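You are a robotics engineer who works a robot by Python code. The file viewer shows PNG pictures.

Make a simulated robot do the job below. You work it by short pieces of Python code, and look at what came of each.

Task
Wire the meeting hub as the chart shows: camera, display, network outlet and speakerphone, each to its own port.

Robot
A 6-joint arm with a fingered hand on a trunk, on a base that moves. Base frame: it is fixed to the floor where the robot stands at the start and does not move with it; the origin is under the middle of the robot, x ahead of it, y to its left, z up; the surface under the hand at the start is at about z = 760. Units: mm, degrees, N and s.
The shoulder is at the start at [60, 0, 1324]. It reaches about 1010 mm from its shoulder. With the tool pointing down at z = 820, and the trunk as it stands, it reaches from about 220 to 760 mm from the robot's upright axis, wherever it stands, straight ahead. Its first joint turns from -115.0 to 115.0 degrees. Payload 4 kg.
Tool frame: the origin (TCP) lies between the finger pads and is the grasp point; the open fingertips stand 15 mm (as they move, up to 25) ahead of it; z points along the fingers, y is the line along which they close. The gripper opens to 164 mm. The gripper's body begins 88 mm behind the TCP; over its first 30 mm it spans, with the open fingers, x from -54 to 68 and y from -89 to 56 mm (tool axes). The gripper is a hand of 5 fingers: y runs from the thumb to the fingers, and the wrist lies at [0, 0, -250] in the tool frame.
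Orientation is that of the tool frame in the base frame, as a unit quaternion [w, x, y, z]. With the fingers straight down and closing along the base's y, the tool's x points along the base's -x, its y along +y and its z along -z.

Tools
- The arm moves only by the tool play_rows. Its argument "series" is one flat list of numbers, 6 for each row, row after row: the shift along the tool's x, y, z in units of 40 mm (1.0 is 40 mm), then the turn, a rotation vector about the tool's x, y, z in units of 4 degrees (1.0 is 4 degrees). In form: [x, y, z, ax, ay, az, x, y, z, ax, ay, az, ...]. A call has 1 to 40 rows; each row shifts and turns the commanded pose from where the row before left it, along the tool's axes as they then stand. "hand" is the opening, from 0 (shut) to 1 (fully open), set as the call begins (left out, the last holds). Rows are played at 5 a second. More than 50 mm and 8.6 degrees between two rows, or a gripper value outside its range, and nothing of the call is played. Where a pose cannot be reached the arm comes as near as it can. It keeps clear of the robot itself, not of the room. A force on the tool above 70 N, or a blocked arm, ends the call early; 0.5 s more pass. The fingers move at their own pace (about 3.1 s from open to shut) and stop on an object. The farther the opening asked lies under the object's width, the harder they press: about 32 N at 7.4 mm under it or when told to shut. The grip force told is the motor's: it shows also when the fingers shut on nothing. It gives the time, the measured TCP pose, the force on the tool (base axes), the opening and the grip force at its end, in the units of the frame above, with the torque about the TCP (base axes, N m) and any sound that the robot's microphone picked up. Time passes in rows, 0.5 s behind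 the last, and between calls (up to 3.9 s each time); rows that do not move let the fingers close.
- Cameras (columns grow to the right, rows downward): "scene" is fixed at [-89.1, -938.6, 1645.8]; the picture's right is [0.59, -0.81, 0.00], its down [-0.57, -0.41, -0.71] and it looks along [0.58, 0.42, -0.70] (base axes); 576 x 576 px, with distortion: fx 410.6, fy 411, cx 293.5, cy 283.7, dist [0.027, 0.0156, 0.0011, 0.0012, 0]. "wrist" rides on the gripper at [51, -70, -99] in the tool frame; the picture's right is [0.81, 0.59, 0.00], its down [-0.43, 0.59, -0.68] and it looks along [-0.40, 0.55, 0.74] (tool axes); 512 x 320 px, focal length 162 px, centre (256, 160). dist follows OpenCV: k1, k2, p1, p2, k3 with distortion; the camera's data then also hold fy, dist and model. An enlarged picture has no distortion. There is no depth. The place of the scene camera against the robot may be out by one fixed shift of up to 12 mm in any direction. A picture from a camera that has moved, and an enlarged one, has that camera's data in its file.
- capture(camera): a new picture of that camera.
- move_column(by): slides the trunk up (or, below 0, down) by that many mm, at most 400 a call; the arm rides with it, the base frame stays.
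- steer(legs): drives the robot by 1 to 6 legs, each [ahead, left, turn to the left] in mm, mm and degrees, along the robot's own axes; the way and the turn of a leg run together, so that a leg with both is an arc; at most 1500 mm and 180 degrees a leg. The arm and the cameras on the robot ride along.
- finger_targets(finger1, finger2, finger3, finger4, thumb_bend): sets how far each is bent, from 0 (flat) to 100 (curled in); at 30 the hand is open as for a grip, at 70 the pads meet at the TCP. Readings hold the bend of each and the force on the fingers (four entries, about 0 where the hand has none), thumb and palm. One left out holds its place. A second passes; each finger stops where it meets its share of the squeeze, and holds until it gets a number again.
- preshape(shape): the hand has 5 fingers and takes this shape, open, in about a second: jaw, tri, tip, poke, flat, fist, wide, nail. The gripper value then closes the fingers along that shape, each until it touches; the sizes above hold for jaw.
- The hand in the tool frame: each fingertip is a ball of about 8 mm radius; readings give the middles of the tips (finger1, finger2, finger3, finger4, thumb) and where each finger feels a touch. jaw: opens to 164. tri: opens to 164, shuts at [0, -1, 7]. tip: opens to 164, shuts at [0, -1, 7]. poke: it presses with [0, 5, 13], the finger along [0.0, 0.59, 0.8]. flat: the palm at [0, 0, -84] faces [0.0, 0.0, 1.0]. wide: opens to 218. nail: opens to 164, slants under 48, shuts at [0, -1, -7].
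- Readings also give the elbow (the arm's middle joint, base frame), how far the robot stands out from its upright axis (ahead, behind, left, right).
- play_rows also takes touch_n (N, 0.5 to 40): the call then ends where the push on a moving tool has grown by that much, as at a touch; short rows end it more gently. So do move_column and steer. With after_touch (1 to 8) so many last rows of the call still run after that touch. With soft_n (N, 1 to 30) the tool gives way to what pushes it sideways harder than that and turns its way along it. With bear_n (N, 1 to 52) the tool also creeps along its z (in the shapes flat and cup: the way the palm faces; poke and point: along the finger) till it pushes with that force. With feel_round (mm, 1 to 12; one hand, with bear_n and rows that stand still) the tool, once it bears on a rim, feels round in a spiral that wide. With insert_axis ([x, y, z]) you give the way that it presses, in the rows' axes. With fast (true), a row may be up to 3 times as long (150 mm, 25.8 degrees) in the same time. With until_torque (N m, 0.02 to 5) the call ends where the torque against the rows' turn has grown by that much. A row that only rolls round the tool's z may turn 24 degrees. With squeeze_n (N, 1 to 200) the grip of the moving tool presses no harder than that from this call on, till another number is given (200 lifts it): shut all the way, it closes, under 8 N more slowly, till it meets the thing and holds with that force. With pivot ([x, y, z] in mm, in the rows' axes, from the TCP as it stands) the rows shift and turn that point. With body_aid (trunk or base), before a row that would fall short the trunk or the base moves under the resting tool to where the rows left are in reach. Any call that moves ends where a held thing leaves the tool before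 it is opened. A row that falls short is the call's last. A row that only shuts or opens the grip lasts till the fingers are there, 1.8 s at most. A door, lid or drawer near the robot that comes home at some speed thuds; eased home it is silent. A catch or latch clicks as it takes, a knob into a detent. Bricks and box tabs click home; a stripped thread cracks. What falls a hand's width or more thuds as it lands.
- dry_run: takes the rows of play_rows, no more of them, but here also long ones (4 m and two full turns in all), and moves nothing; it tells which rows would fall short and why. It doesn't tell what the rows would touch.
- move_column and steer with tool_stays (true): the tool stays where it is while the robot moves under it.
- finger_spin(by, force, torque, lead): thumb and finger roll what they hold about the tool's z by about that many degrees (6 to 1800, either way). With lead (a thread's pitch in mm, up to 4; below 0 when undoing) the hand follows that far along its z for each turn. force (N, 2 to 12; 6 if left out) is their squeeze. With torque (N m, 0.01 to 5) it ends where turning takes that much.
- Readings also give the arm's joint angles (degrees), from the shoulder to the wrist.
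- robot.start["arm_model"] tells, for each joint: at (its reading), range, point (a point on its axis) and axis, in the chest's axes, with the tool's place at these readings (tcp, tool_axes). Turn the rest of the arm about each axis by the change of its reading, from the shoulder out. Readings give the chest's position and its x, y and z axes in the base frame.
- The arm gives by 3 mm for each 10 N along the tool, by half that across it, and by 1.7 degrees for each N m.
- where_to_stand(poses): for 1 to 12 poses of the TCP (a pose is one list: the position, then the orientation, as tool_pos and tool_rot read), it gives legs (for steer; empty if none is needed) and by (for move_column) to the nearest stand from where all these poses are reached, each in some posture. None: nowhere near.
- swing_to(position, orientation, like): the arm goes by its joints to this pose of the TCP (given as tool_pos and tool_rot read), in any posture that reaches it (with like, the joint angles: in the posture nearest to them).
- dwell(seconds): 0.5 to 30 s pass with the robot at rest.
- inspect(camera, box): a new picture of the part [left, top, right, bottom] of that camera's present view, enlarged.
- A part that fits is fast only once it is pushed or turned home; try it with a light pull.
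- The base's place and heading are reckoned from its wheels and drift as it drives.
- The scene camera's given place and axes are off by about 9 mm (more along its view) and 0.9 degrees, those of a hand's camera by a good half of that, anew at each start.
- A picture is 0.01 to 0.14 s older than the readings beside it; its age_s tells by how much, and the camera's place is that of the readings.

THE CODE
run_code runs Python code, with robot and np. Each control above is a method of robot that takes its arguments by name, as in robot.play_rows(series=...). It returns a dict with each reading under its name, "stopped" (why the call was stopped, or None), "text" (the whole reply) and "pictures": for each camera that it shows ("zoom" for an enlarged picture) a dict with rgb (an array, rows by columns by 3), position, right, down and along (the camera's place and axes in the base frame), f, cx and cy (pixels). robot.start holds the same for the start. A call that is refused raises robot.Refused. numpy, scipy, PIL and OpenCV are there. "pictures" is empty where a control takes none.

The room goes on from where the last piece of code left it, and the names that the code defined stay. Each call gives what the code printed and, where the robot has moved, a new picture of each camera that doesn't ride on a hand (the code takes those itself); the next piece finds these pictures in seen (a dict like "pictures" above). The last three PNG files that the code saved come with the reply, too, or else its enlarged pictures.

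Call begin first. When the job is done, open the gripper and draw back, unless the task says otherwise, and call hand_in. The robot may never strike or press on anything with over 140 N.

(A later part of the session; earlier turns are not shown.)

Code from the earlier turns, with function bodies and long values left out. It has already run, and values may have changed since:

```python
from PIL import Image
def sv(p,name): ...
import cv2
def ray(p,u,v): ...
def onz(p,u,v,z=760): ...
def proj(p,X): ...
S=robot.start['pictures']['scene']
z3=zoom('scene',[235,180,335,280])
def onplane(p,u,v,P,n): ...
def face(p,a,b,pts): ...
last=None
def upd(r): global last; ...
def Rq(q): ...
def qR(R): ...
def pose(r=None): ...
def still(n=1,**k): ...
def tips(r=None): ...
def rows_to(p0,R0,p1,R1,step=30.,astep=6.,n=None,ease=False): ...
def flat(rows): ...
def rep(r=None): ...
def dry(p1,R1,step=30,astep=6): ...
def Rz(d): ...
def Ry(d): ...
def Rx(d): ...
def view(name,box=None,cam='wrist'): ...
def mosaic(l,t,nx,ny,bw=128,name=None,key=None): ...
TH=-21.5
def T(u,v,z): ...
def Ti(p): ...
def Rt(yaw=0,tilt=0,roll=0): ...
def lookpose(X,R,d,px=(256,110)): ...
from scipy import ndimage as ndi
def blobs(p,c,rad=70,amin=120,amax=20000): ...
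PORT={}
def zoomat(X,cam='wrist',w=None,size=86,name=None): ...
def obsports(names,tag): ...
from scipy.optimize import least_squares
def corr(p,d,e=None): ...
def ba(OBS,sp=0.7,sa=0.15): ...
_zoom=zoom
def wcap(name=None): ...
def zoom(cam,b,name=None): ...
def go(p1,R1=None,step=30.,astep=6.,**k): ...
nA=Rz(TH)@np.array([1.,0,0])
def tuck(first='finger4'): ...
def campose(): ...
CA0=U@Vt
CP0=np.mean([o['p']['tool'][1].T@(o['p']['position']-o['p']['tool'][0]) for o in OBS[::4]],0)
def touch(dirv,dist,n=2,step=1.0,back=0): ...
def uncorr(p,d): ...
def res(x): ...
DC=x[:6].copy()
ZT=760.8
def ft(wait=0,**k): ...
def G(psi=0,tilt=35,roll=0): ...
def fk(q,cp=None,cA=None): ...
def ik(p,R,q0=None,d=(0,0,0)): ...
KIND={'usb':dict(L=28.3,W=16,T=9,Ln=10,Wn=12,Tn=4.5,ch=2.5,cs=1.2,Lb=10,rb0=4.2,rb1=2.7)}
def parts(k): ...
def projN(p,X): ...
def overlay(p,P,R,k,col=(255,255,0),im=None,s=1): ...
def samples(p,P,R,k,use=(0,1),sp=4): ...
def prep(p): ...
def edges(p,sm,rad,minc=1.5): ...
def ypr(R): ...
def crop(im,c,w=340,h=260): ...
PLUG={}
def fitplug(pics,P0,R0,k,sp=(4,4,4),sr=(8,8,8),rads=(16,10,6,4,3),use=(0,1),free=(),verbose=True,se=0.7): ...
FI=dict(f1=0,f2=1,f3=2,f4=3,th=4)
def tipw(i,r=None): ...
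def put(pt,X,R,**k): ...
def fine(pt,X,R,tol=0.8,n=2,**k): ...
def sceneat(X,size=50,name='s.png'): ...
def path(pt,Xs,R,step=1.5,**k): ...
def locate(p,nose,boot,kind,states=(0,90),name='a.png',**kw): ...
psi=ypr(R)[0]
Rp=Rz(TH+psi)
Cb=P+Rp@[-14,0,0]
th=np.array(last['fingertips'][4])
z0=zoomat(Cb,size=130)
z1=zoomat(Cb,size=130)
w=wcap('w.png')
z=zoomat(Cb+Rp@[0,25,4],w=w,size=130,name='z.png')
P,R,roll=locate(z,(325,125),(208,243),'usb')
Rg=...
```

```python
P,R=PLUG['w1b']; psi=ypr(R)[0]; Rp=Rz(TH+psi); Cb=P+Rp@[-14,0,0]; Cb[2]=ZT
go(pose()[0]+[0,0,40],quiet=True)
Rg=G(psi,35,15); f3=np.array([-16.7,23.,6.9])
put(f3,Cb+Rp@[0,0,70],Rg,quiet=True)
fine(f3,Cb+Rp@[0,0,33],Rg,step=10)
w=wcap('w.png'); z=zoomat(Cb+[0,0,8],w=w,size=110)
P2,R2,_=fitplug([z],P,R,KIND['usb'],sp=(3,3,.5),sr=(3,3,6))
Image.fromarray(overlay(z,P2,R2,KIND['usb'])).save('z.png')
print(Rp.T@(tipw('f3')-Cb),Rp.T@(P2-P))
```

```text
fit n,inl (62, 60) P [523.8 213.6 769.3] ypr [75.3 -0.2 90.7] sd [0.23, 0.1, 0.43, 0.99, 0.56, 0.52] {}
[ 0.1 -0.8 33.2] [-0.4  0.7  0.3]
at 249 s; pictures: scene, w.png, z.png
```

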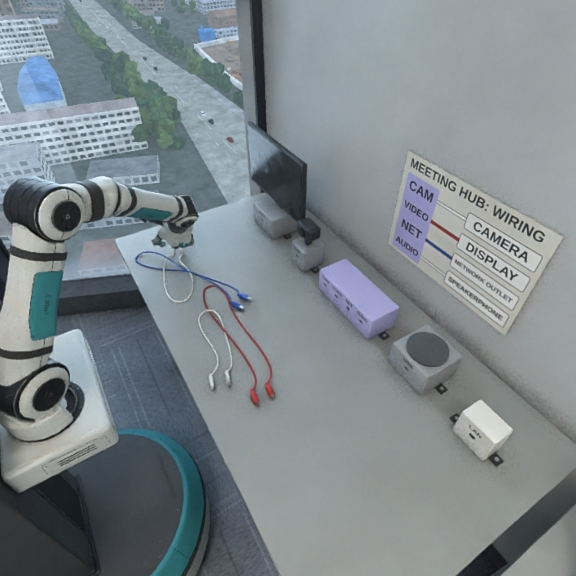

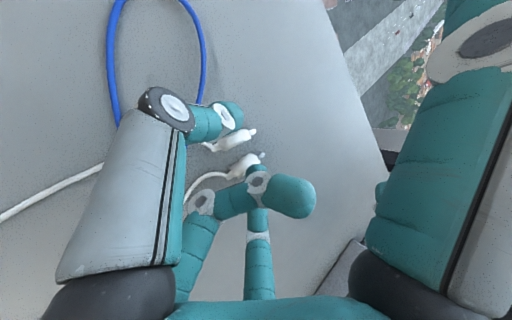

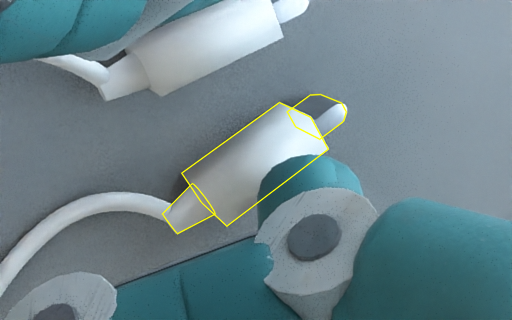

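```python
def rel(d,F=None,step=1.5,tail=2,rot=None,pivot=None,quiet=False,**k):
    p0,R0=pose(); d=np.array(d,float) if F is None else F@np.array(d,float)
    R1=R0 if rot is None else rot@R0
    rows=rows_to(p0,R0,p0+d,R1,step=step,astep=3)
    if pivot is not None: k['pivot']=[float(x) for x in pivot]
    assert len(rows)+tail<=40
    upd(robot.play_rows(series=flat(rows+[[0]*6]*tail),**k))
    if not quiet or last['stopped']: rep()
def tile(ims,nc=2,name='a.png'):
    ims=list(ims)
    while len(ims)%nc: ims.append(np.zeros_like(ims[0]))
    Image.fromarray(np.vstack([np.hstack(ims[i:i+nc]) for i in range(0,len(ims),nc)])).save(name)
def gripview(size=110,c=(256,158)):
    p=dict(zoom('wrist',[c[0]-size/2,c[1]-size*5/16,c[0]+size/2,c[1]+size*5/16])); p['tool']=pose(); return p
rel([0,0.7,-3],Rp,quiet=True)
touch([0,0,-1],9,1.5,step=0.4); still(3); print(Rp.T@(tipw('f3')-Cb),last['finger forces'],last['mean force'])
Z=[gripview()]
for d in [(0,-5,0.3),(0,-5,0),(0,-5,-1.8)]:
    rel(d,Rp,step=1,tail=3); print(Rp.T@(tipw('f3')-Cb),last['finger forces']); Z.append(gripview())
tile([z['rgb'] for z in Z])
```

```text
t 255.3 pos [541.0, 12.9, 800.4] F [0.5, 0.0, 1.5] T [-0.01, 0.0, -0.02] stop stopped in row 23: the force on the tool changed by as much as was asked; the commanded pose now lies on the row's line, as far along as the tool got J [-33.0, 27.2, 0.0, 101.0, 50.3, 44.9, -1.3]
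[ 0.2  0.9 22.8] [0.1, 0.0, 2.1, 0.1, 0.1, 0.0] [-0.38, 0.19, 2.29]
t 258.7 pos [544.1, 11.2, 800.7] F [0.27, -0.17, 0.5] T [-0.01, -0.02, 0.02] stop None J [-32.6, 27.6, 0.0, 100.3, 50.1, 45.3, -1.3]
[ 0.3 -2.  22.4] [0.1, 0.0, 0.0, 0.1, 0.0, 0.1]
t 260.8 pos [547.9, 6.8, 800.9] F [0.03, -0.07, 1.3] T [0.0, -0.01, 0.02] stop None J [-32.2, 28.0, 0.0, 99.6, 49.8, 45.7, -1.3]
[ 0.8 -8.5 22.3] [0.1, 0.1, 2.1, 0.0, 0.0, 0.0]
t 262.8 pos [551.9, 4.7, 798.5] F [-0.08, -0.12, 0.59] T [-0.01, 0.01, 0.0] stop None J [-31.9, 28.7, 0.0, 99.1, 49.9, 45.9, -1.5]
[  1.4 -12.9  19.9] [0.0, 0.0, 0.0, 0.0, 0.0, 0.0]
at 263 s; pictures: scene, a.png
```

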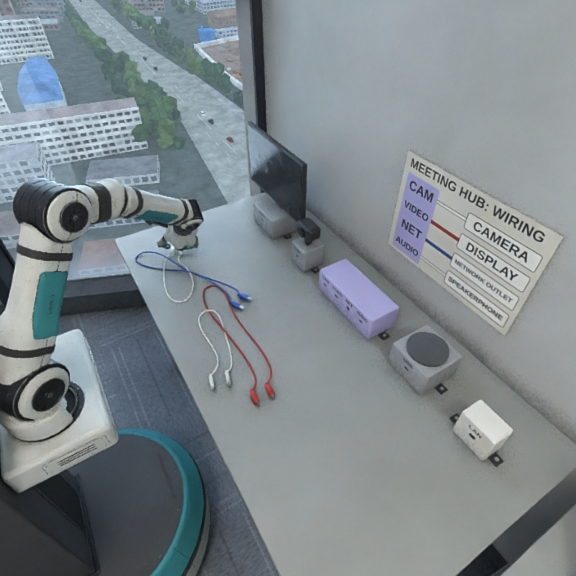

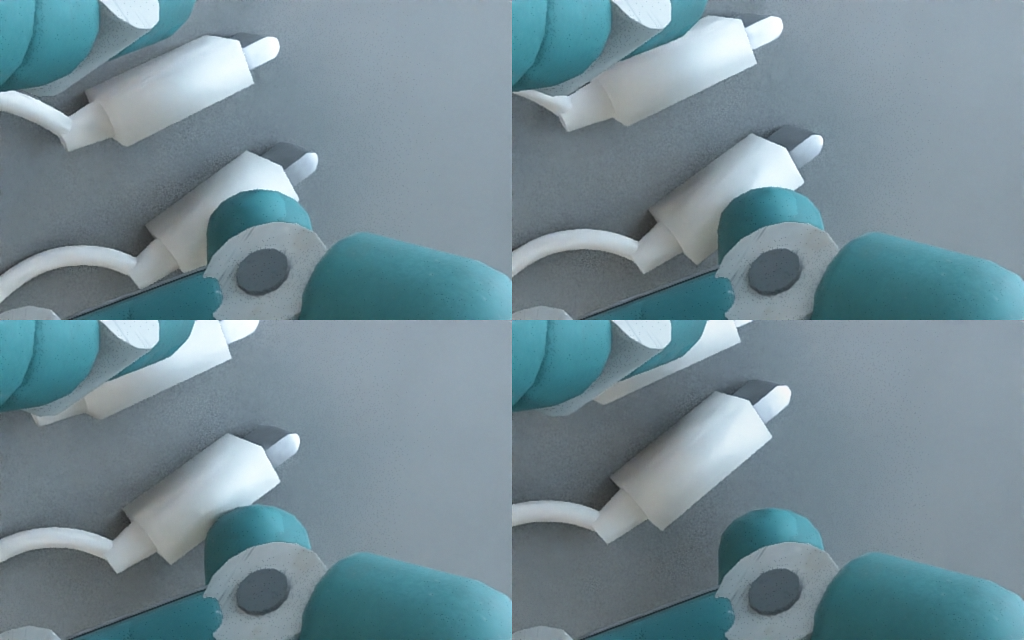

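```python
def drawtips(p,im=None,r=None,rad=8):
    im=p['rgb'].copy() if im is None else im; r=r or last
    q=uncorr(p,DC); A=np.array([q['right'],q['down'],q['along']]).T; R=A@CA0.T; t=q['position']-R@CP0
    for f in r['fingertips']:
        X=t+R@np.array(f); c=proj(p,X); d=(X-p['position'])@p['along']
        if d>20 and abs(c).max()<3000: cv2.circle(im,(int(c[0]),int(c[1])),int(rad*p['f']/d),(255,0,0),1,cv2.LINE_AA)
    return im
g=gripview(160,(256,148))
P2,R2,_=fitplug([g],P2,R2,KIND['usb'],sp=(3,3,3),sr=(5,5,6))
im=drawtips(g,overlay(g,P2,R2,KIND['usb'])); Image.fromarray(im).resize((1024,640),Image.LANCZOS).save('a.png')
```

```text
fit n,inl (30, 16) P [519.  214.3 767. ] ypr [79.7  4.2 87. ] sd [1.17, 0.71, 2.47, 2.8, 2.15, 1.11] {}
at 263 s; pictures: a.png
```

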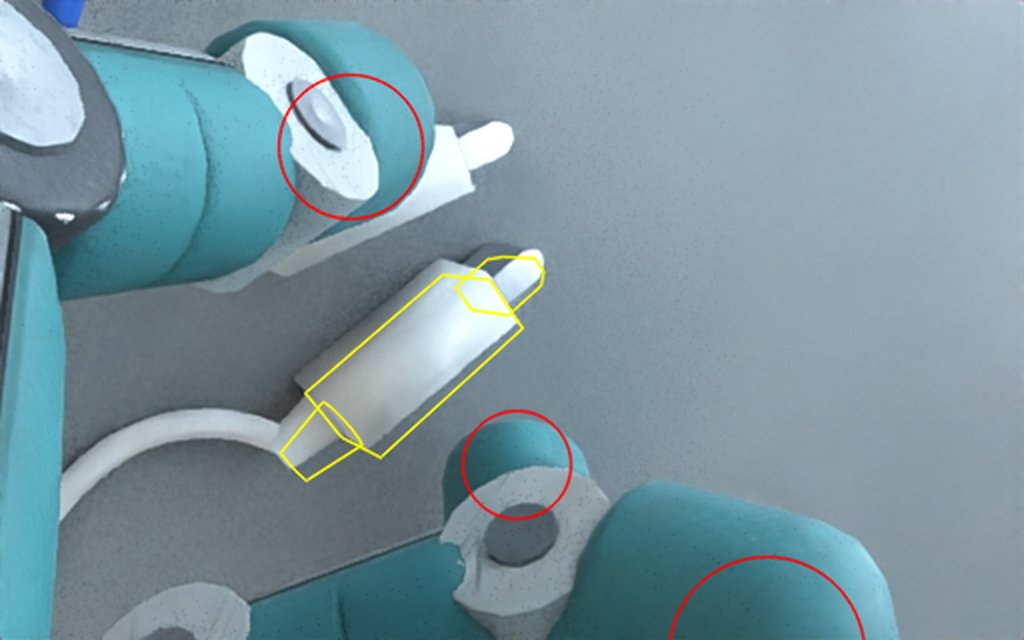

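```python
rel([0,0,60],step=10,quiet=True); go(T(600,80,880),G(40,35),quiet=True)
ft(2,finger3=45,thumb_bend=45)
TP=[]
for b in [60,63,66,68,70,72,74,76,78,80,82]:
    ft(1,thumb_bend=b); TP.append((b,last['bend'][4],last['fingertips'][4])); print(TP[-1])
ft(2,thumb_bend=45)
for b in [55,60,63,66,68,70,72,74,76,78,80]:
    ft(1,finger3=b); t=last['fingertips'][2]; print(b,last['bend'][2],t,round(np.dot(t[:2],[-.588,.809]),1))
ft(2,finger3=45)
```

```text
(60, 60.0, [-0.1, -28.7, 7.6])
(63, 63.0, [0.4, -22.4, 7.2])
(66, 66.0, [0.4, -15.5, 6.7])
(68, 68.0, [0.1, -12.2, 7.4])
(70, 70.0, [0.4, -7.9, 7.5])
(72, 72.0, [-0.4, -3.4, 4.1])
(74, 73.0, [0.3, -1.0, 1.7])
(76, 76.0, [0.0, 1.4, -0.3])
(78, 77.0, [0.3, 5.4, -2.4])
(80, 80.0, [0.1, 8.3, -5.2])
(82, 81.0, [0.2, 9.7, -7.1])
55 55.0 [-23.2, 31.0, 7.3] 38.7
60 60.0 [-16.6, 22.7, 6.9] 28.1
63 63.0 [-12.9, 17.5, 7.0] 21.7
66 66.0 [-10.8, 12.7, 7.5] 16.6
68 68.0 [-7.3, 8.7, 7.8] 11.3
70 70.0 [-4.6, 6.6, 7.6] 8.0
72 72.0 [-2.4, 3.8, 3.5] 4.5
74 74.0 [0.3, 1.2, 1.4] 0.8
76 76.0 [1.3, -2.0, -1.6] -2.4
78 78.0 [2.8, -3.9, -5.1] -4.8
80 80.0 [5.4, -6.3, -8.1] -8.3
at 318 s; pictures: scene
```

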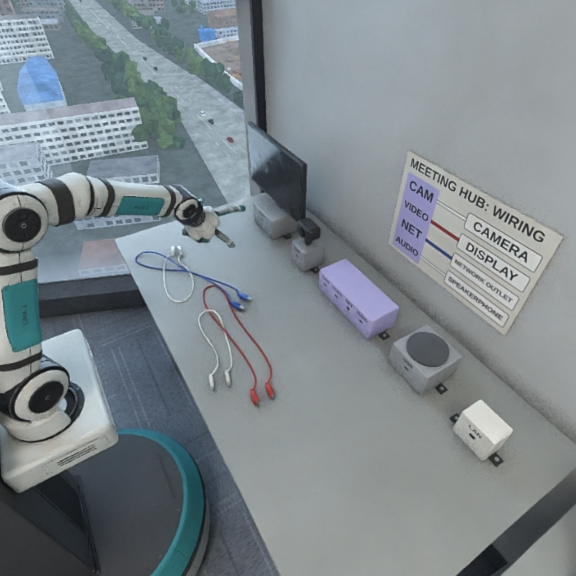

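```python
def toolcam():
    A=CA0; p=dict(position=CP0.copy(),right=A[:,0],down=A[:,1],along=A[:,2],f=161.7,cx=256.,cy=160.); return corr(p,DC)
TC=toolcam()
def inplane(u,v,ang,off):
    e=np.array([np.cos(np.radians(ang)),np.sin(np.radians(ang)),0]); n=np.array([-e[1],e[0],0]); 
    if n@TC['position']<0: n=-n
    X=onplane(TC,u,v,n*off,n); return round(X@e,1),round(X[2],1)
print('thumb60 PIP',inplane(175,107,270,10),'DIP',inplane(226,117,270,10),'MCP',inplane(110,310,270,0))
print('f4 100 PIP',inplane(202,202,198,10),'DIP',inplane(258,182,198,10))
print('thumb30 PIP',inplane(113,74,270,10),'DIP',inplane(134,22,270,10))
print('f1 0 PIP',inplane(484,42,-18,10))
```

```text
thumb60 PIP (np.float64(60.9), np.float64(-41.6)) DIP (np.float64(40.5), np.float64(-17.5)) MCP (np.float64(47.5), np.float64(-90.8))
f4 100 PIP (np.float64(29.4), np.float64(-43.3)) DIP (np.float64(-3.7), np.float64(-37.9))
thumb30 PIP (np.float64(76.0), np.float64(-48.9)) DIP (np.float64(87.1), np.float64(-18.5))
f1 0 PIP (np.float64(84.5), np.float64(-58.2))
at 318 s; pictures: none, as the robot has not moved
```

```python
ft(2,thumb_bend=30,finger3=30)
PORT['camera']=T(811,-62,805.6); PORT['display']=T(811,172,805.6)
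rows=[]
for n,vs in [('camera',[(G(60,20),250,(270,120)),(G(110,10),250,(270,120))]),('display',[(G(110,10),260,(270,120)),(G(60,20),260,(270,120))])]:
    for R,d,px in vs:
        p=lookpose(PORT[n],R,d,px); print(n,Ti(p),[Ti(p+R@np.array(f)).round().tolist() for f in last['fingertips']],Ti(p+R@CP0)); print(ik(p,R))
```

```text
camera [751.3 -85.8 913.2] [[734.0, 23.0, 956.0], [853.0, -46.0, 955.0], [813.0, -148.0, 898.0], [753.0, -82.0, 965.0], [666.0, -64.0, 897.0]] [ 676.1  -52.6 1014.6]
(array([-6.7, 38.7,  0. , 60.7, 17.1, 69.3, 13.5]), np.float64(4.397605925907193e-05))
camera [ 784.2 -104.7  920.3] [[687.0, -42.0, 948.0], [817.0, 4.0, 946.0], [873.0, -100.0, 910.0], [780.0, -93.0, 971.0], [714.0, -158.0, 908.0]] [ 704.4 -124.3 1021.7]
(array([ -7. ,  65.5,   0. ,  11.8,  10.1, 102.4, -29.3]), np.float64(19.1320840868444))
display [780.  126.8 929. ] [[683.0, 189.0, 957.0], [813.0, 236.0, 955.0], [869.0, 132.0, 918.0], [776.0, 139.0, 979.0], [709.0, 73.0, 917.0]] [ 700.2  107.2 1030.4]
(array([-23.6,  65.8,   0. ,  11.8,  10.4,  93.5, -12.9]), np.float64(61.86809979130426))
display [746.  148.5 921.6] [[729.0, 258.0, 965.0], [847.0, 188.0, 963.0], [808.0, 86.0, 907.0], [748.0, 152.0, 973.0], [661.0, 170.0, 905.0]] [ 670.8  181.8 1023. ]
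(array([-25.8,  56.5,   0. ,  29.1,  11.5,  78. ,  36.3]), np.float64(0.0001748074172555825))
at 321 s; pictures: scene
```

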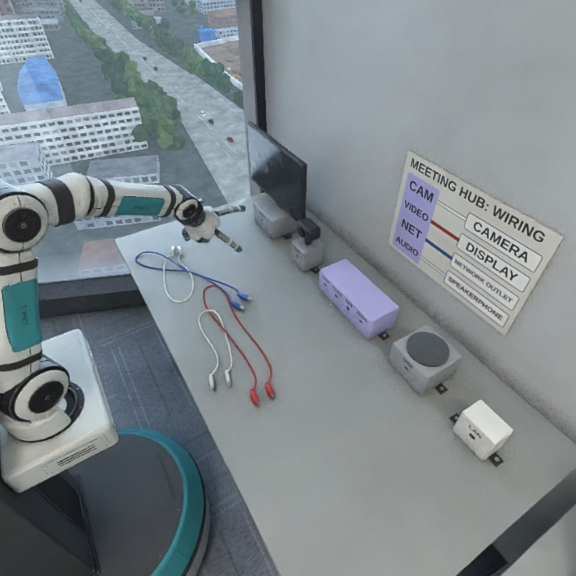

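```python
VS=[('camera',G(55,25,-22),250,(275,125)),('camera',G(95,25,-22),260,(275,125)),('display',G(85,25,-22),270,(275,125)),('display',G(50,25,-22),260,(275,125))]
for n,R,d,px in VS:
    p=lookpose(PORT[n],R,d,px); print(n,Ti(p),[Ti(p+R@np.array(f)).round().tolist() for f in last['fingertips']],Ti(p+R@CP0)); print(ik(p,R))
```

```text
camera [709.1 -67.2 877.3] [[687.0, 48.0, 898.0], [792.0, -26.0, 948.0], [766.0, -134.0, 894.0], [693.0, -57.0, 925.0], [638.0, -44.0, 828.0]] [606.2 -16.6 939.6]
(array([-14.1,  20.8,   0. ,  96.9,   2.8,  29.6,  23.4]), np.float64(8.645835744894252e-06))
camera [ 728.9 -135.4  882.7] [[639.0, -61.0, 904.0], [766.0, -51.0, 953.0], [816.0, -150.0, 899.0], [710.0, -138.0, 931.0], [659.0, -164.0, 834.0]] [ 617.5 -162.8  945. ]
(array([  1.1,  29.7,   0. ,  82.8,  34.6,  53.9, -47.2]), np.float64(3.825886224459016e-05))
display [709.4 111.4 888.2] [[633.0, 200.0, 909.0], [761.0, 188.0, 959.0], [792.0, 82.0, 904.0], [690.0, 113.0, 936.0], [636.0, 96.0, 839.0]] [594.9 103.7 950.5]
(array([-24.1,  31.7,   0. ,  78.9,  18.8,  40.1,  -5.8]), np.float64(2.58099642414029e-05))
display [701.  178.2 882.7] [[690.0, 294.0, 904.0], [788.0, 212.0, 953.0], [752.0, 107.0, 899.0], [686.0, 190.0, 931.0], [632.0, 207.0, 834.0]] [602.9 237.5 945. ]
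(array([-37.3,  37. ,   0. ,  71.2, -20. ,  43.3,  64.8]), np.float64(2.957335821693479e-05))
at 321 s; pictures: none, as the robot has not moved
```

```python
def tri(obs):
    A=np.zeros((3,3));b=np.zeros(3)
    for p,uv in obs:
        o,d=ray(p,*uv); M=np.eye(3)-np.outer(d,d); A+=M; b+=M@o
    return np.linalg.solve(A,b)
def seeport(n,size=88,rad=110):
    w=wcap(); p=zoomat(PORT[n],w=w,size=size); c=proj(p,PORT[n]); b=[q for q in blobs(p,c,rad=rad)]; im=p['rgb'].copy()
    cv2.drawMarker(im,tuple(int(x) for x in c),(255,255,0),0,10)
    if b: cv2.drawMarker(im,tuple(int(x) for x in b[0][1]),(255,0,0),0,10)
    return p,(b[0][1] if b else None),im,w
O={'camera':[],'display':[]}; ims=[]; WW=[]
VS[1]=('camera',G(90,25,-22),285,(275,125))
for n,R,d,px in VS:
    go(lookpose(PORT[n],R,d,px),R,tail=3,quiet=True); p,uv,im,w=seeport(n); O[n].append((p,uv)); ims+=[w['rgb'],im]; WW.append(w)
tile(ims)
for n in O: print(n,Ti(tri(O[n])),[Ti(onz(p,*uv,805.6)) for p,uv in O[n]])
```

```text
camera [812.8 -61.2 805.2] [array([812.3, -61.1, 805.6]), array([812.1, -61.6, 805.6])]
display [814.6 167.7 804.5] [array([814.1, 167.5, 805.6]), array([811.8, 168.5, 805.6])]
at 329 s; pictures: scene, a.png
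```

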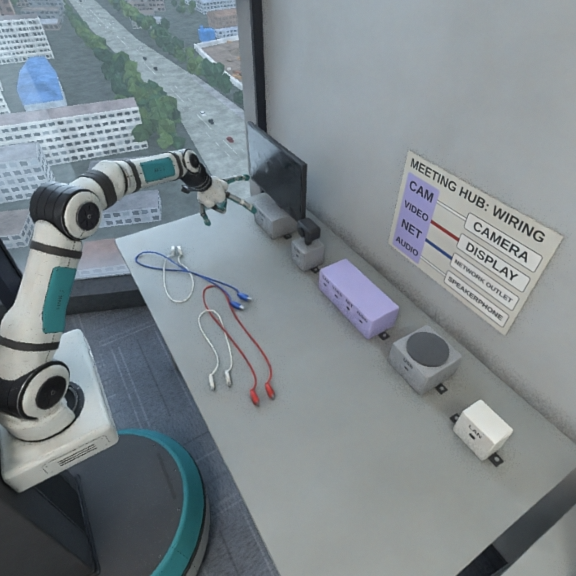

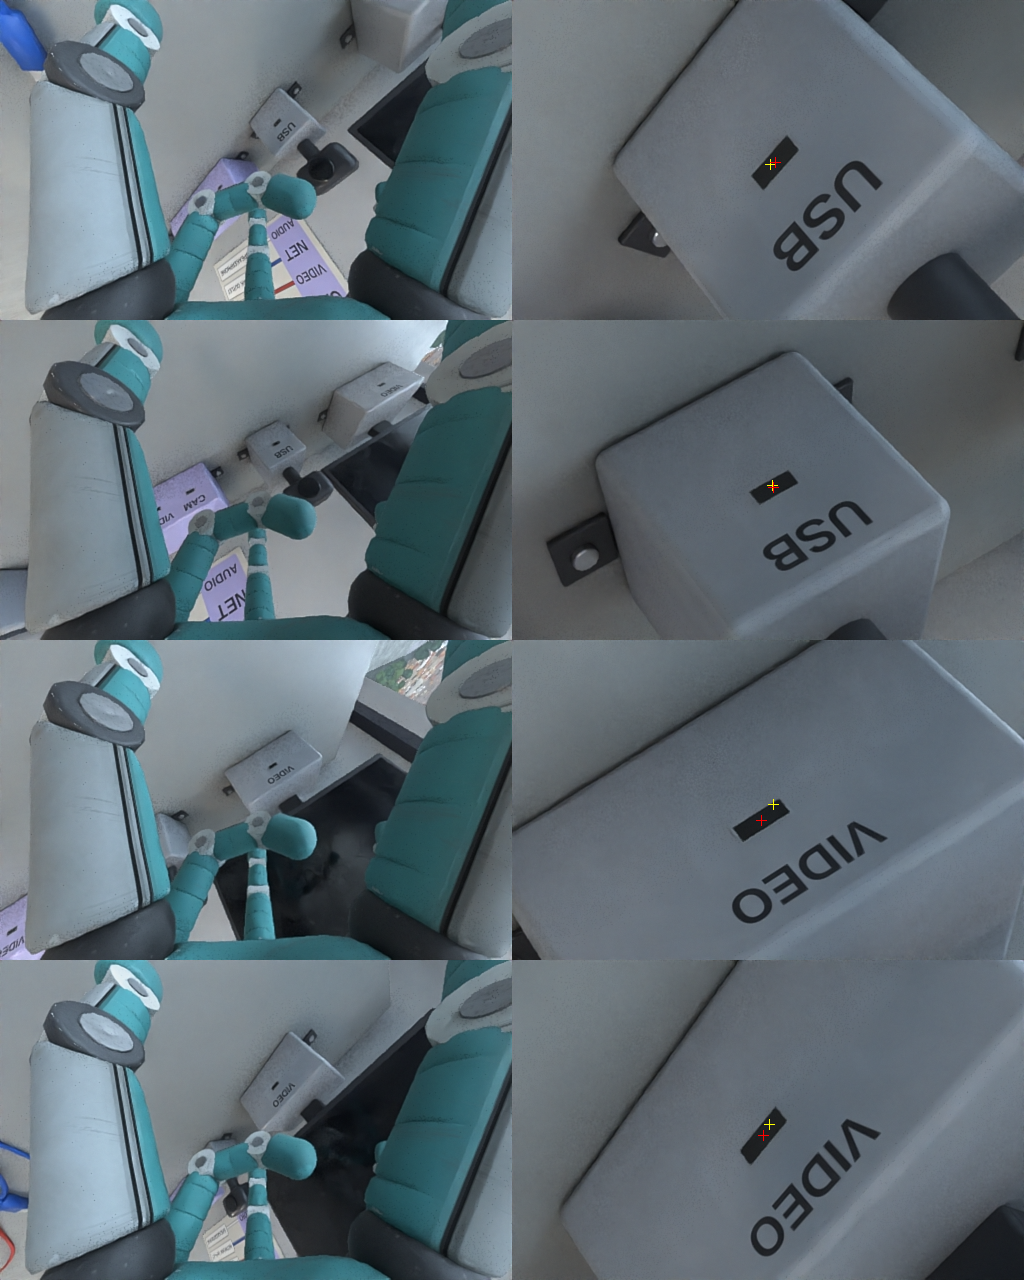

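```python
PORT['camera']=T(812.1,-61.3,805.6); PORT['display']=T(813,168,805.6)
go(T(600,150,950),G(50,25),quiet=True)
SO=[]; ims=[]
guess=dict(CAM=(655.7,-513.,800.8),VIDEO=(635.6,-564.1,799.2),NET=(615.5,-614.9,798.4),AUDIO=(595.6,-665.5,797.7),display=(796.5,-161.8,799.7),camera=(712.7,-370.5,799.7),spk=(529.5,-826.7,798.5),LAN=(455.5,-1009.7,798.4))
for n,Xg in guess.items():
    p=zoomat(Xg,'scene',size=60); b=blobs(p,proj(p,Xg),rad=25,amin=100); SO.append((n,p,b[0][1])); print(n,b[0][0],b[0][2])
zs=zoomat([524,1,768],'scene',size=48,name='s.png')
```

```text
CAM 2.736836653710411 347
VIDEO 1.0125110160362314 425
NET 0.1337855779467732 641
AUDIO 1.3278799962951895 453
display 2.2829867698507464 227
camera 2.068697535158328 250
spk 1.4742277744996888 580
LAN 2.471205215308145 1258
at 331 s; pictures: scene, s.png
```

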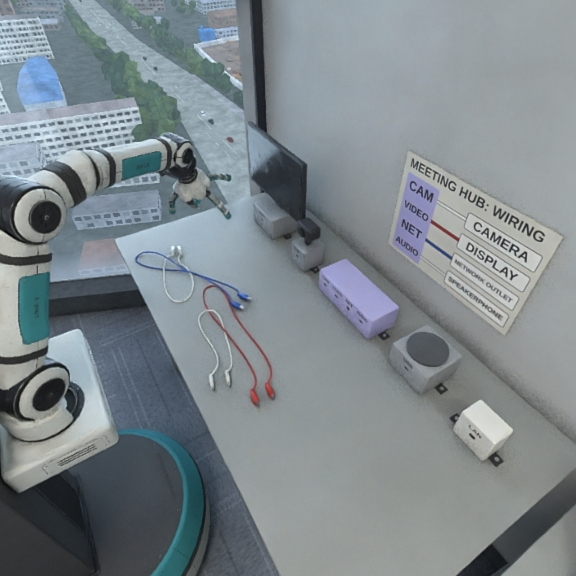

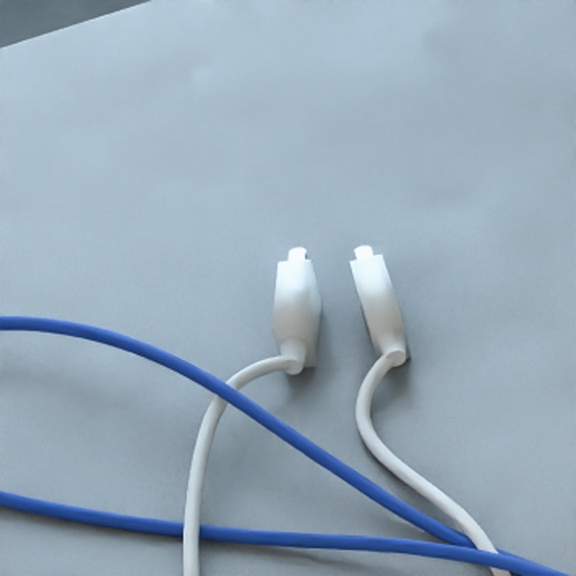

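```python
P,R=PLUG['w1a']; Rp=Rz(TH+ypr(R)[0])
extra=[(P+Rp@[0,0,8],(294.5,260.5)),(P+Rp@[-28.2,-4.5,-8],(314,367))]
def res(d):
    r=[(proj(corr(p,d),PORT[n])-uv)/1.0 for n,p,uv in SO if n in PORT]+[(proj(corr(zs,d),X_)-uv)/3 for X_,uv in extra]
    return np.concatenate(r+[d[:3]/15,d[3:]/1])
s=least_squares(res,np.zeros(6)); DS=s.x; print(DS,s.fun)
def zoom(cam,b,name=None):
    p=_zoom(cam,b,name); return corr(p,DC if cam=='wrist' else DS)
S0=S; S=corr(S0,DS)
for n,p,uv in SO:
    q=onz(corr(p,DS),*uv,805.6); print(n,Ti(q))
    if n not in PORT: PORT[n]=q
z3c=corr(z3,DS)
w0,w1=WW[0],WW[1]
print('cam base top front corner',Ti(onplane(z3c,397,424,PORT['camera'],nA)),Ti(onplane(z3c,328,353,PORT['camera'],nA)))
print('lens centre',Ti(tri([(z3c,(378,301)),(w0,(321,169)),(w1,(308,172))])))
lA=Rz(TH)@np.array([0,1.,0])
for uv in [(378,301),(370,273),(420,217),(358,238),(398,275),(492,278)]: print(uv,[Ti(onplane(z3c,*uv,PORT['camera']+lA*dv,lA)) for dv in (-25,0,25)])
print('screen corner',Ti(tri([(z3c,(378,255)),(w0,(349,131)),(w1,(323,149))])))
for n,uv in dict(tabl=(116,239),tabe=(277,575),tabb=(251,196),tabb2=(575,442),bar1=(575,490),bar2=(470,575)).items(): print(n,Ti(onz(S,*uv,ZT)))
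```

```text
[-2.9 -4.4 -7.5  0.7  0.1 -0.7] [-1.3 -0.3 -0.1  0.2  0.4  0.2  1.5  0.8  0.2  1.1 -2.  -1.7  0.8 -0.4  1.7 -0.5 -0.2 -0.3 -0.5  0.7  0.1 -0.7]
CAM [ 811.4 -218.7  805.6]
VIDEO [ 811.  -274.8  805.6]
NET [ 810.8 -331.2  805.6]
AUDIO [ 810.5 -387.4  805.6]
display [813.1 168.7 805.6]
camera [812.1 -62.3 805.6]
spk [ 809.7 -563.6  805.6]
LAN [ 808.8 -763.9  805.6]
cam base top front corner [ 812.1 -100.2  840.4] [812.1 -30.3 841.8]
lens centre [824.5 -63.6 896. ]
(378, 301) [array([806.9, -86.3, 915.4]), array([823.7, -61.3, 892.9]), array([840.4, -36.3, 870.4])]
(370, 273) [array([801.5, -86.3, 935.2]), array([818.1, -61.3, 913.3]), array([834.7, -36.3, 891.4])]
(420, 217) [array([831.2, -86.3, 958.9]), array([848.7, -61.3, 937.7]), array([866.2, -36.3, 916.5])]
(358, 238) [array([793.8, -86.3, 959.8]), array([810.1, -61.3, 938.6]), array([826.5, -36.3, 917.4])]
(398, 275) [array([818.9, -86.3, 927.4]), array([836. , -61.3, 905.2]), array([853.1, -36.3, 883. ])]
(492, 278) [array([879.6, -86.3, 902.2]), array([898.6, -61.3, 879.3]), array([917.6, -36.3, 856.4])]
screen corner [861.8  -3.7 870.8]
tabl [349.7 388.  760.8]
tabe [ 334.1 -745.2  760.8]
tabb [882.4 391.5 760.8]
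tabb2 [1021.5 -880.7  760.8]
bar1 [ 925.1 -938.2  760.8]
bar2 [ 628.3 -924.9  760.8]
at 331 s; pictures: none, as the robot has not moved
```

```python
ft(1,thumb_bend=45,finger3=45); ft(6,finger2=100); tips()
ft(2,thumb_bend=65,finger3=65); tips()
zs=zoomat(T(520,205,770),'scene',size=48)
P,R,roll=locate(zs,(365,254),(396,356),'usb',states=(90,)); PLUG['w1b']=(P,R)
psi=ypr(R)[0]; Rp=Rz(TH+psi); Cb=P+Rp@[-15,0,0]; Cb[2]=ZT
def mid(a='th',b='f3',r=None):
    r=r or last; return (np.array(r['fingertips'][FI[a]])+np.array(r['fingertips'][FI[b]]))/2
Rg=G(psi,35); put(mid(),Cb+[0,0,80],Rg,quiet=True); fine(mid(),Cb+[0,0,32],Rg,step=10)
w=wcap('w.png'); g=gripview(130,(245,140)); Image.fromarray(drawtips(g,overlay(g,P,R,KIND['usb']))).save('z.png')
```

```text
w 100.1 F 0.1 bend [0.0, 90.0, 45.0, 100.0, 45.0] 
   tips [[112.4, -36.2, -11.3], [-8.6, -13.5, -27.7], [-35.0, 48.3, 6.1], [21.0, 6.6, -52.1], [-0.2, -59.6, 6.5]] ff [0.1, 0.1, 0.1, 0.1, 0.1, 0.1]
w 99.5 F 0.0 bend [0.0, 90.0, 65.0, 100.0, 68.0] 
   tips [[112.4, -36.2, -11.3], [-8.6, -13.5, -27.7], [-10.4, 14.8, 6.8], [21.0, 6.6, -52.1], [0.3, -16.7, 6.1]] ff [0.0, 0.0, 0.0, 0.0, 0.1, 0.1]
Traceback (most recent call last):
  File "code49", line 5, in <module>
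    P,R,roll=locate(zs,(365,254),(396,356),'usb',states=(90,)); PLUG['w1b']=(P,R)
             ~~~~~~^^^^^^^^^^^^^^^^^^^^^^^^^^^^^^^^^^^^^^^^^^^
  File "code35", line 8, in locate
    P,R,_=fitplug([p],P0,Rz(psi)@Rx(roll),k,sp=(3,3,0.3),sr=(6,6,6),rads=(16,12,8,5,3),**kw)
          ~~~~~~~^^^^^^^^^^^^^^^^^^^^^^^^^^^^^^^^^^^^^^^^^^^^^^^^^^^^^^^^^^^^^^^^^^^^^^^^^^^
  File "code31", line 22, in fitplug
    s=least_squares(res,x); x=s.x; res(x)
  File "code31", line 19, in res
    r=np.concatenate(r); c=max(0.8,rad/4); rr=np.sign(r)*np.sqrt(np.log1p((r/c)**2))*0.7
ValueError: need at least one array to concatenate
at 344 s; pictures: scene, 416_zoom.png
```

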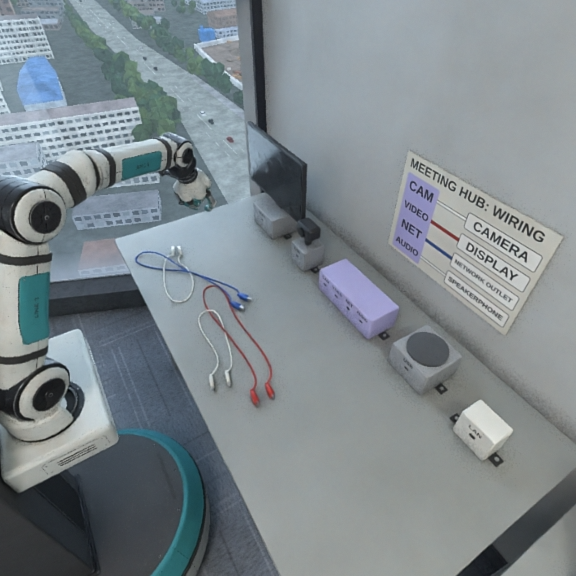

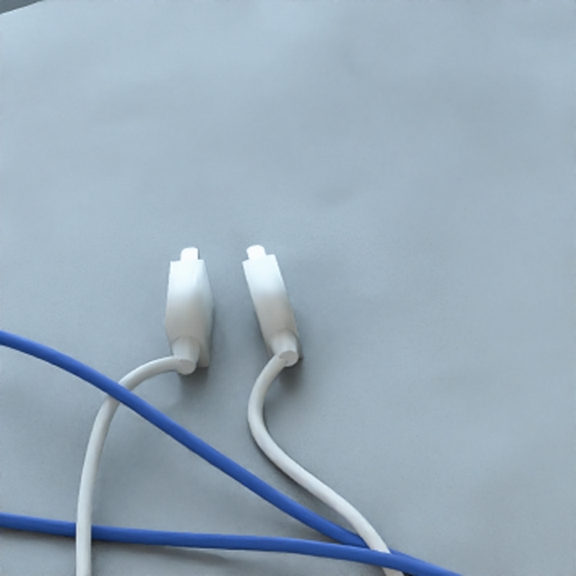

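```python
def prep(p):
    if 'lab' not in p:
        p['lab']=cv2.GaussianBlur(cv2.cvtColor(p['rgb'].astype(np.float32)/255,cv2.COLOR_RGB2Lab),(0,0),0.8)
        r,g,b=[cv2.GaussianBlur(p['rgb'][...,i].astype(np.float32),(0,0),1.0) for i in range(3)]
        p['teal']=ndi.binary_dilation(ndi.binary_opening((g-r>0.27*g)&(g>0.78*b),iterations=2),iterations=3)
zs.pop('lab',None)
P,R,roll=locate(zs,(257,262),(288,357),'usb',states=(90,)); PLUG['w1b']=(P,R)
psi=ypr(R)[0]; Rp=Rz(TH+psi); Cb=P+Rp@[-15,0,0]; Cb[2]=ZT
def mid(a='th',b='f3',r=None):
    r=r or last; return (np.array(r['fingertips'][FI[a]])+np.array(r['fingertips'][FI[b]]))/2
Rg=G(psi,35); put(mid(),Cb+[0,0,80],Rg,quiet=True); fine(mid(),Cb+[0,0,32],Rg,step=10)
w=wcap('w.png'); g=gripview(130,(245,140)); Image.fromarray(drawtips(g,overlay(g,P,R,KIND['usb']))).save('z.png')
```

```text
fit n,inl (59, 56) P [515.  215.8 768.8] ypr [79.7 -3.2 88.8] sd [0.12, 0.46, 0.3, 0.95, 0.46, 0.26] {}
at 349 s; pictures: scene, a.png, w.png, z.png
```

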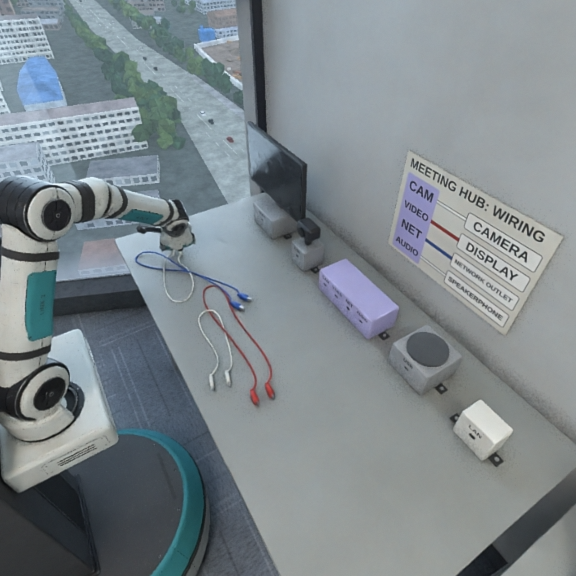

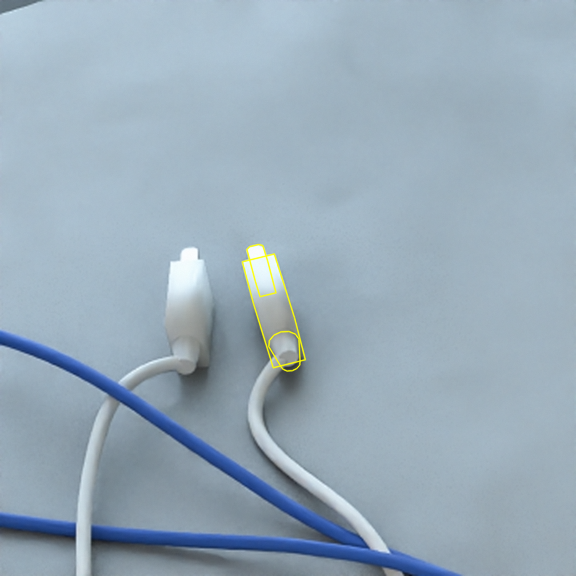

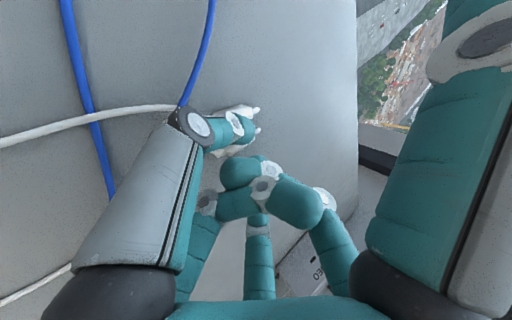

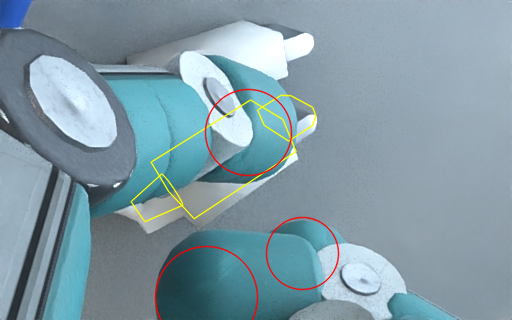

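```python
Cb=Cb+Rp@[0,-2,0]
rel([0,-4,0],Rp,quiet=True)
rel([0,0,-16],Rp,touch_n=3); print(Rp.T@(tipw('th')-Cb),Rp.T@(tipw('f3')-Cb))
Z=[gripview(130,(245,140))]
if not last['stopped']:
    rel([0,9,0],Rp,touch_n=3); Z.append(gripview(130,(245,140)))
tile([drawtips(z) for z in Z])
```

```text
t 352.9 pos [553.8, -1.7, 784.6] F [0.34, 0.0, -0.06] T [0.01, 0.0, 0.01] stop None J [-34.5, 25.6, 0.0, 105.3, 49.3, 32.6, -12.2]
[-1.8  9.7 20.8] [  0.4 -18.8  15.3]
t 355.2 pos [546.7, 3.7, 785.0] F [0.53, 0.1, 1.07] T [0.03, 0.04, 0.02] stop None J [-35.2, 24.7, 0.0, 106.5, 49.7, 32.0, -12.2]
at 355 s; pictures: scene, a.png
```

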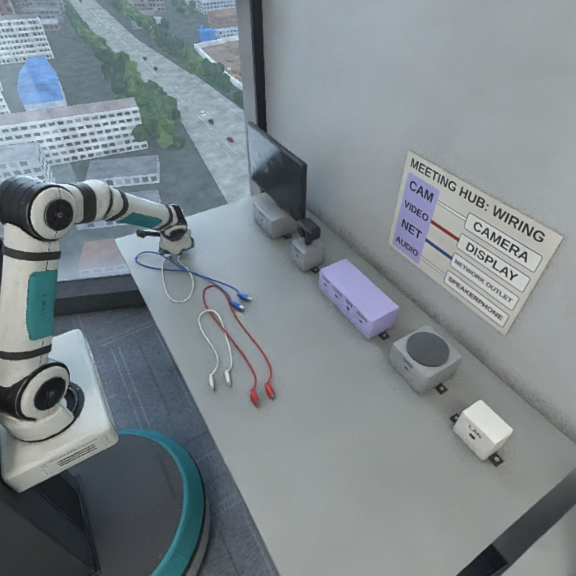

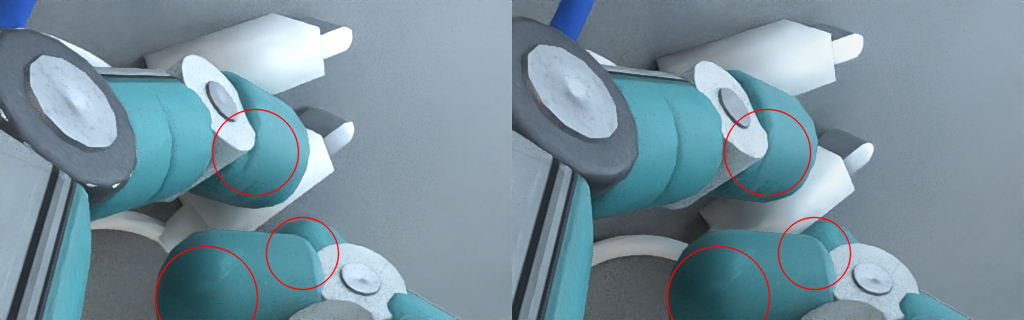

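```python
tips(); print(last['text'])
rel([0,0,25],Rp,step=4); tips()
ft(1.5,thumb_bend=60,finger3=60); tips()
rel([-15,45,0],Rp,step=10)
w=wcap('w.png'); z=zoomat(Cb+Rp@[0,12,8],w=w,size=130,name='z.png')
```

```text
w 99.7 F 0.7 bend [0.0, 90.0, 65.0, 100.0, 65.0] 
   tips [[112.4, -36.2, -11.3], [-8.6, -13.5, -27.7], [-10.4, 14.8, 6.8], [21.0, 6.6, -52.1], [0.2, -14.4, 2.5]] ff [0.0, 0.0, 0.1, 0.0, 1.4, 0.1]
time_s: 355.2
tool_pos: [546.7, 3.7, 785.0]
tool_rot: [-0.101, 0.751, 0.588, 0.284]
ft_force: [0.2, -0.7, 1.1]
mean force: [0.53, 0.1, 1.07]
wrist_torque: [0.03, 0.04, 0.02]
grip_width: 99.7
gripper_force: 0.7
shape: fingers
bend: [0.0, 90.0, 65.0, 100.0, 65.0]
finger forces: [0.0, 0.0, 0.1, 0.0, 1.4, 0.1]
fingertips: [[112.4, -36.2, -11.3], [-8.6, -13.5, -27.7], [-10.4, 14.8, 6.8], [21.0, 6.6, -52.1], [0.2, -14.4, 2.5]]
touch: [-, -, -, -, [-1.0, -21.9, 5.1]]
joint angles: [-35.2, 24.7, 0.0, 106.5, 49.7, 32.0, -12.2]
elbow: [143.0, -193.8, 1226.4]
joints allow a turn about the tool's z of: [180.0, -160.0]
trunk travel left (down, up): [-452.0, 538.0]
robot x, y, heading: [-87.3, -220.6, -21.9]
stands out: [561.0, 331.0, 534.0, 317.0]
chest position: [-85.3, -213.6, 923.5]
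chest axes: [[0.9279, -0.3728, -0.0012], [0.3728, 0.9279, -0.0019], [0.0018, 0.0013, 1.0]]
t 357.2 pos [546.8, 1.7, 810.0] F [-0.17, -0.09, 0.16] T [0.04, 0.01, -0.02] stop None J [-35.1, 22.6, 0.0, 105.6, 46.2, 34.1, -8.1]
w 99.3 F 0.0 bend [0.0, 90.0, 65.0, 100.0, 66.0] 
   tips [[112.4, -36.2, -11.3], [-8.6, -13.5, -27.7], [-10.4, 14.8, 6.8], [21.0, 6.6, -52.1], [1.3, -16.8, 6.5]] ff [0.0, 0.1, 0.0, 0.1, 0.1, 0.0]
w 98.2 F 0.2 bend [0.0, 90.0, 60.0, 100.0, 61.0] 
   tips [[112.4, -36.2, -11.3], [-8.6, -13.5, -27.7], [-15.5, 23.0, 5.5], [21.0, 6.6, -52.1], [0.6, -26.7, 4.3]] ff [0.0, 0.0, 0.0, 0.0, 0.0, 0.1]
t 361.1 pos [499.7, 12.8, 810.5] F [-0.61, 0.16, -0.1] T [-0.02, -0.02, -0.04] stop None J [-37.6, 16.9, 0.0, 114.1, 48.9, 30.8, -9.4]
at 361 s; pictures: scene, w.png, z.png
```

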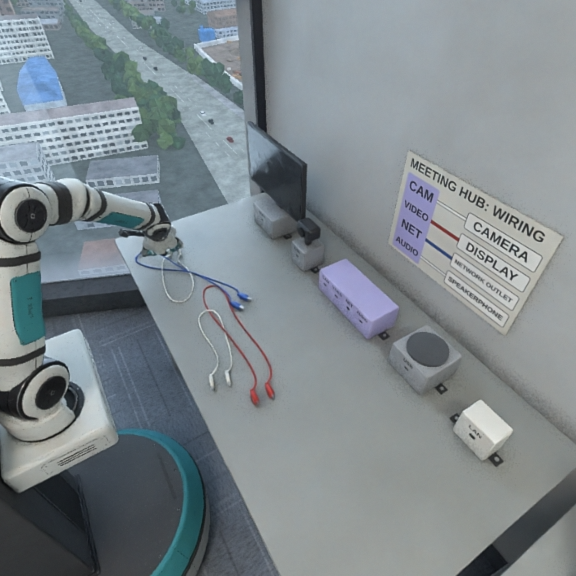

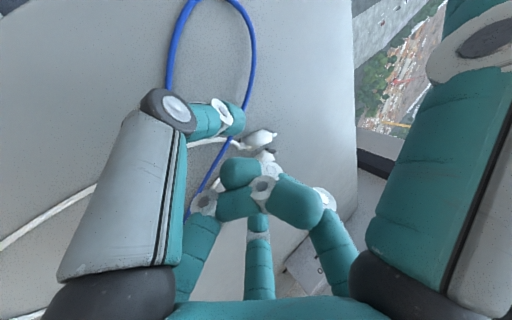

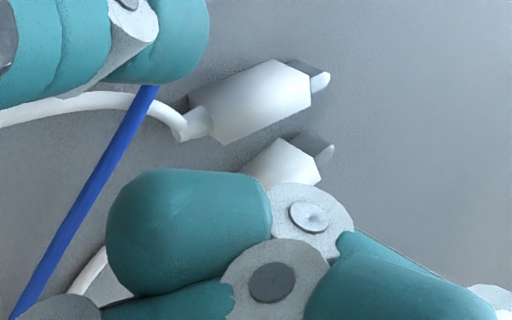

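```python
PLUG['w1a']=locate(z,(327,75),(178,130),'usb',states=(90,))[:2]
rel([40,0,40],Rp,step=10,quiet=True)
zs=zoomat(T(510,205,770),'scene',size=48,name='s.png')
w=wcap('w.png')
```

```text
fit n,inl (70, 59) P [490.5 224.5 768.8] ypr [65.4  0.5 90.7] sd [0.26, 0.15, 0.29, 0.8, 0.73, 0.49] {}
at 363 s; pictures: scene, a.png, s.png, w.png
```

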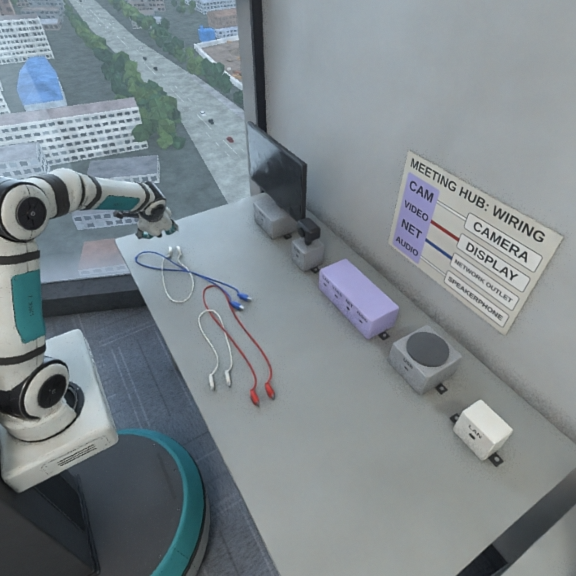

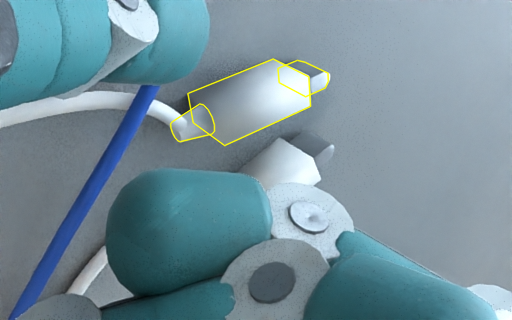

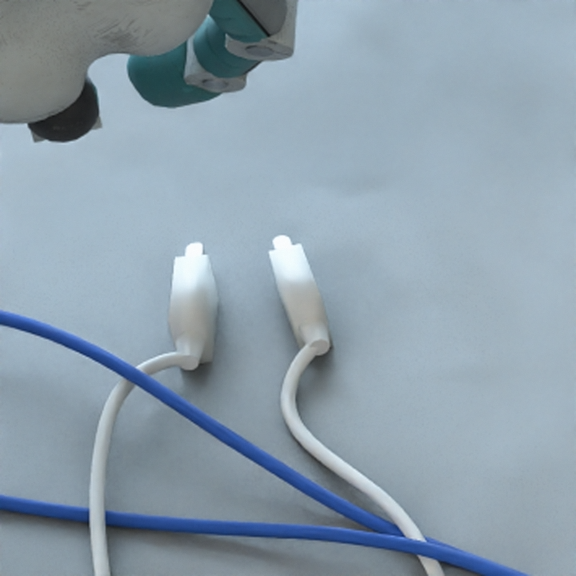

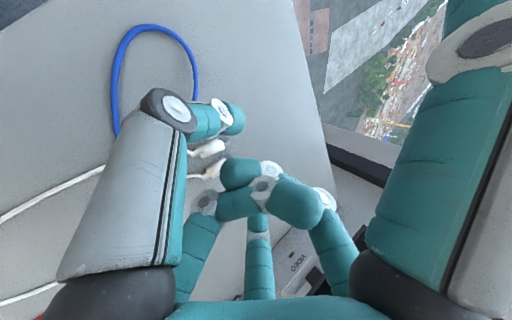

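```python
Pa,Ra,_=locate(zs,(195,258),(188,360),'usb',states=(90,)); Pb,Rb,_=locate(zs,(283,252),(318,345),'usb',states=(90,))
OFFS=PLUG['w1a'][0]-Pa; print(Ti(OFFS))
Pb=Pb+OFFS; psi=ypr(Rb)[0]; Rp=Rz(TH+psi); Cb=Pb+Rp@[-15,0,0]; Cb[2]=ZT
ft(1,thumb_bend=57,finger3=57); th=np.array(last['fingertips'][4]); Rg=G(psi,30,-15)
put(th,Cb+Rp@[0,14,45],Rg,quiet=True); fine(th,Cb+Rp@[0,14,28],Rg,step=8)
rel([0,0,-16],Rp,touch_n=3); print(Rp.T@(tipw('th')-Cb))
if not last['stopped']: rel([0,-24,0],Rp,touch_n=4)
rel([0,5,0],Rp,quiet=True); rel([0,0,22],Rp,step=5,quiet=True); rel([-10,22,0],Rp,step=8,quiet=True)
w=wcap('w.png'); z=zoomat(Cb+Rp@[0,-20,8],w=w,size=110,name='z.png')
```

```text
fit n,inl (59, 55) P [488.8 226.7 768.8] ypr [66.2 -0.6 91.2] sd [0.14, 0.47, 0.3, 0.81, 0.54, 0.32] {}
fit n,inl (60, 56) P [512.6 216.6 768.8] ypr [81.8 -1.8 88.9] sd [0.12, 0.45, 0.3, 1.66, 0.48, 0.26] {}
[ 1.7 -2.2  0.1]
t 371.8 pos [566.5, -4.8, 789.2] F [-0.02, -0.1, 0.33] T [-0.01, 0.01, -0.04] stop None J [-39.2, 23.4, 0.0, 107.0, 30.9, 20.5, -1.6]
[-0.7 13.2 10.9]
t 376.0 pos [586.8, -14.2, 788.9] F [-0.26, 0.13, 0.53] T [-0.01, 0.0, 0.0] stop None J [-37.4, 25.6, 0.0, 103.7, 31.3, 22.1, -3.3]
at 380 s; pictures: scene, a.png, w.png, z.png
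```

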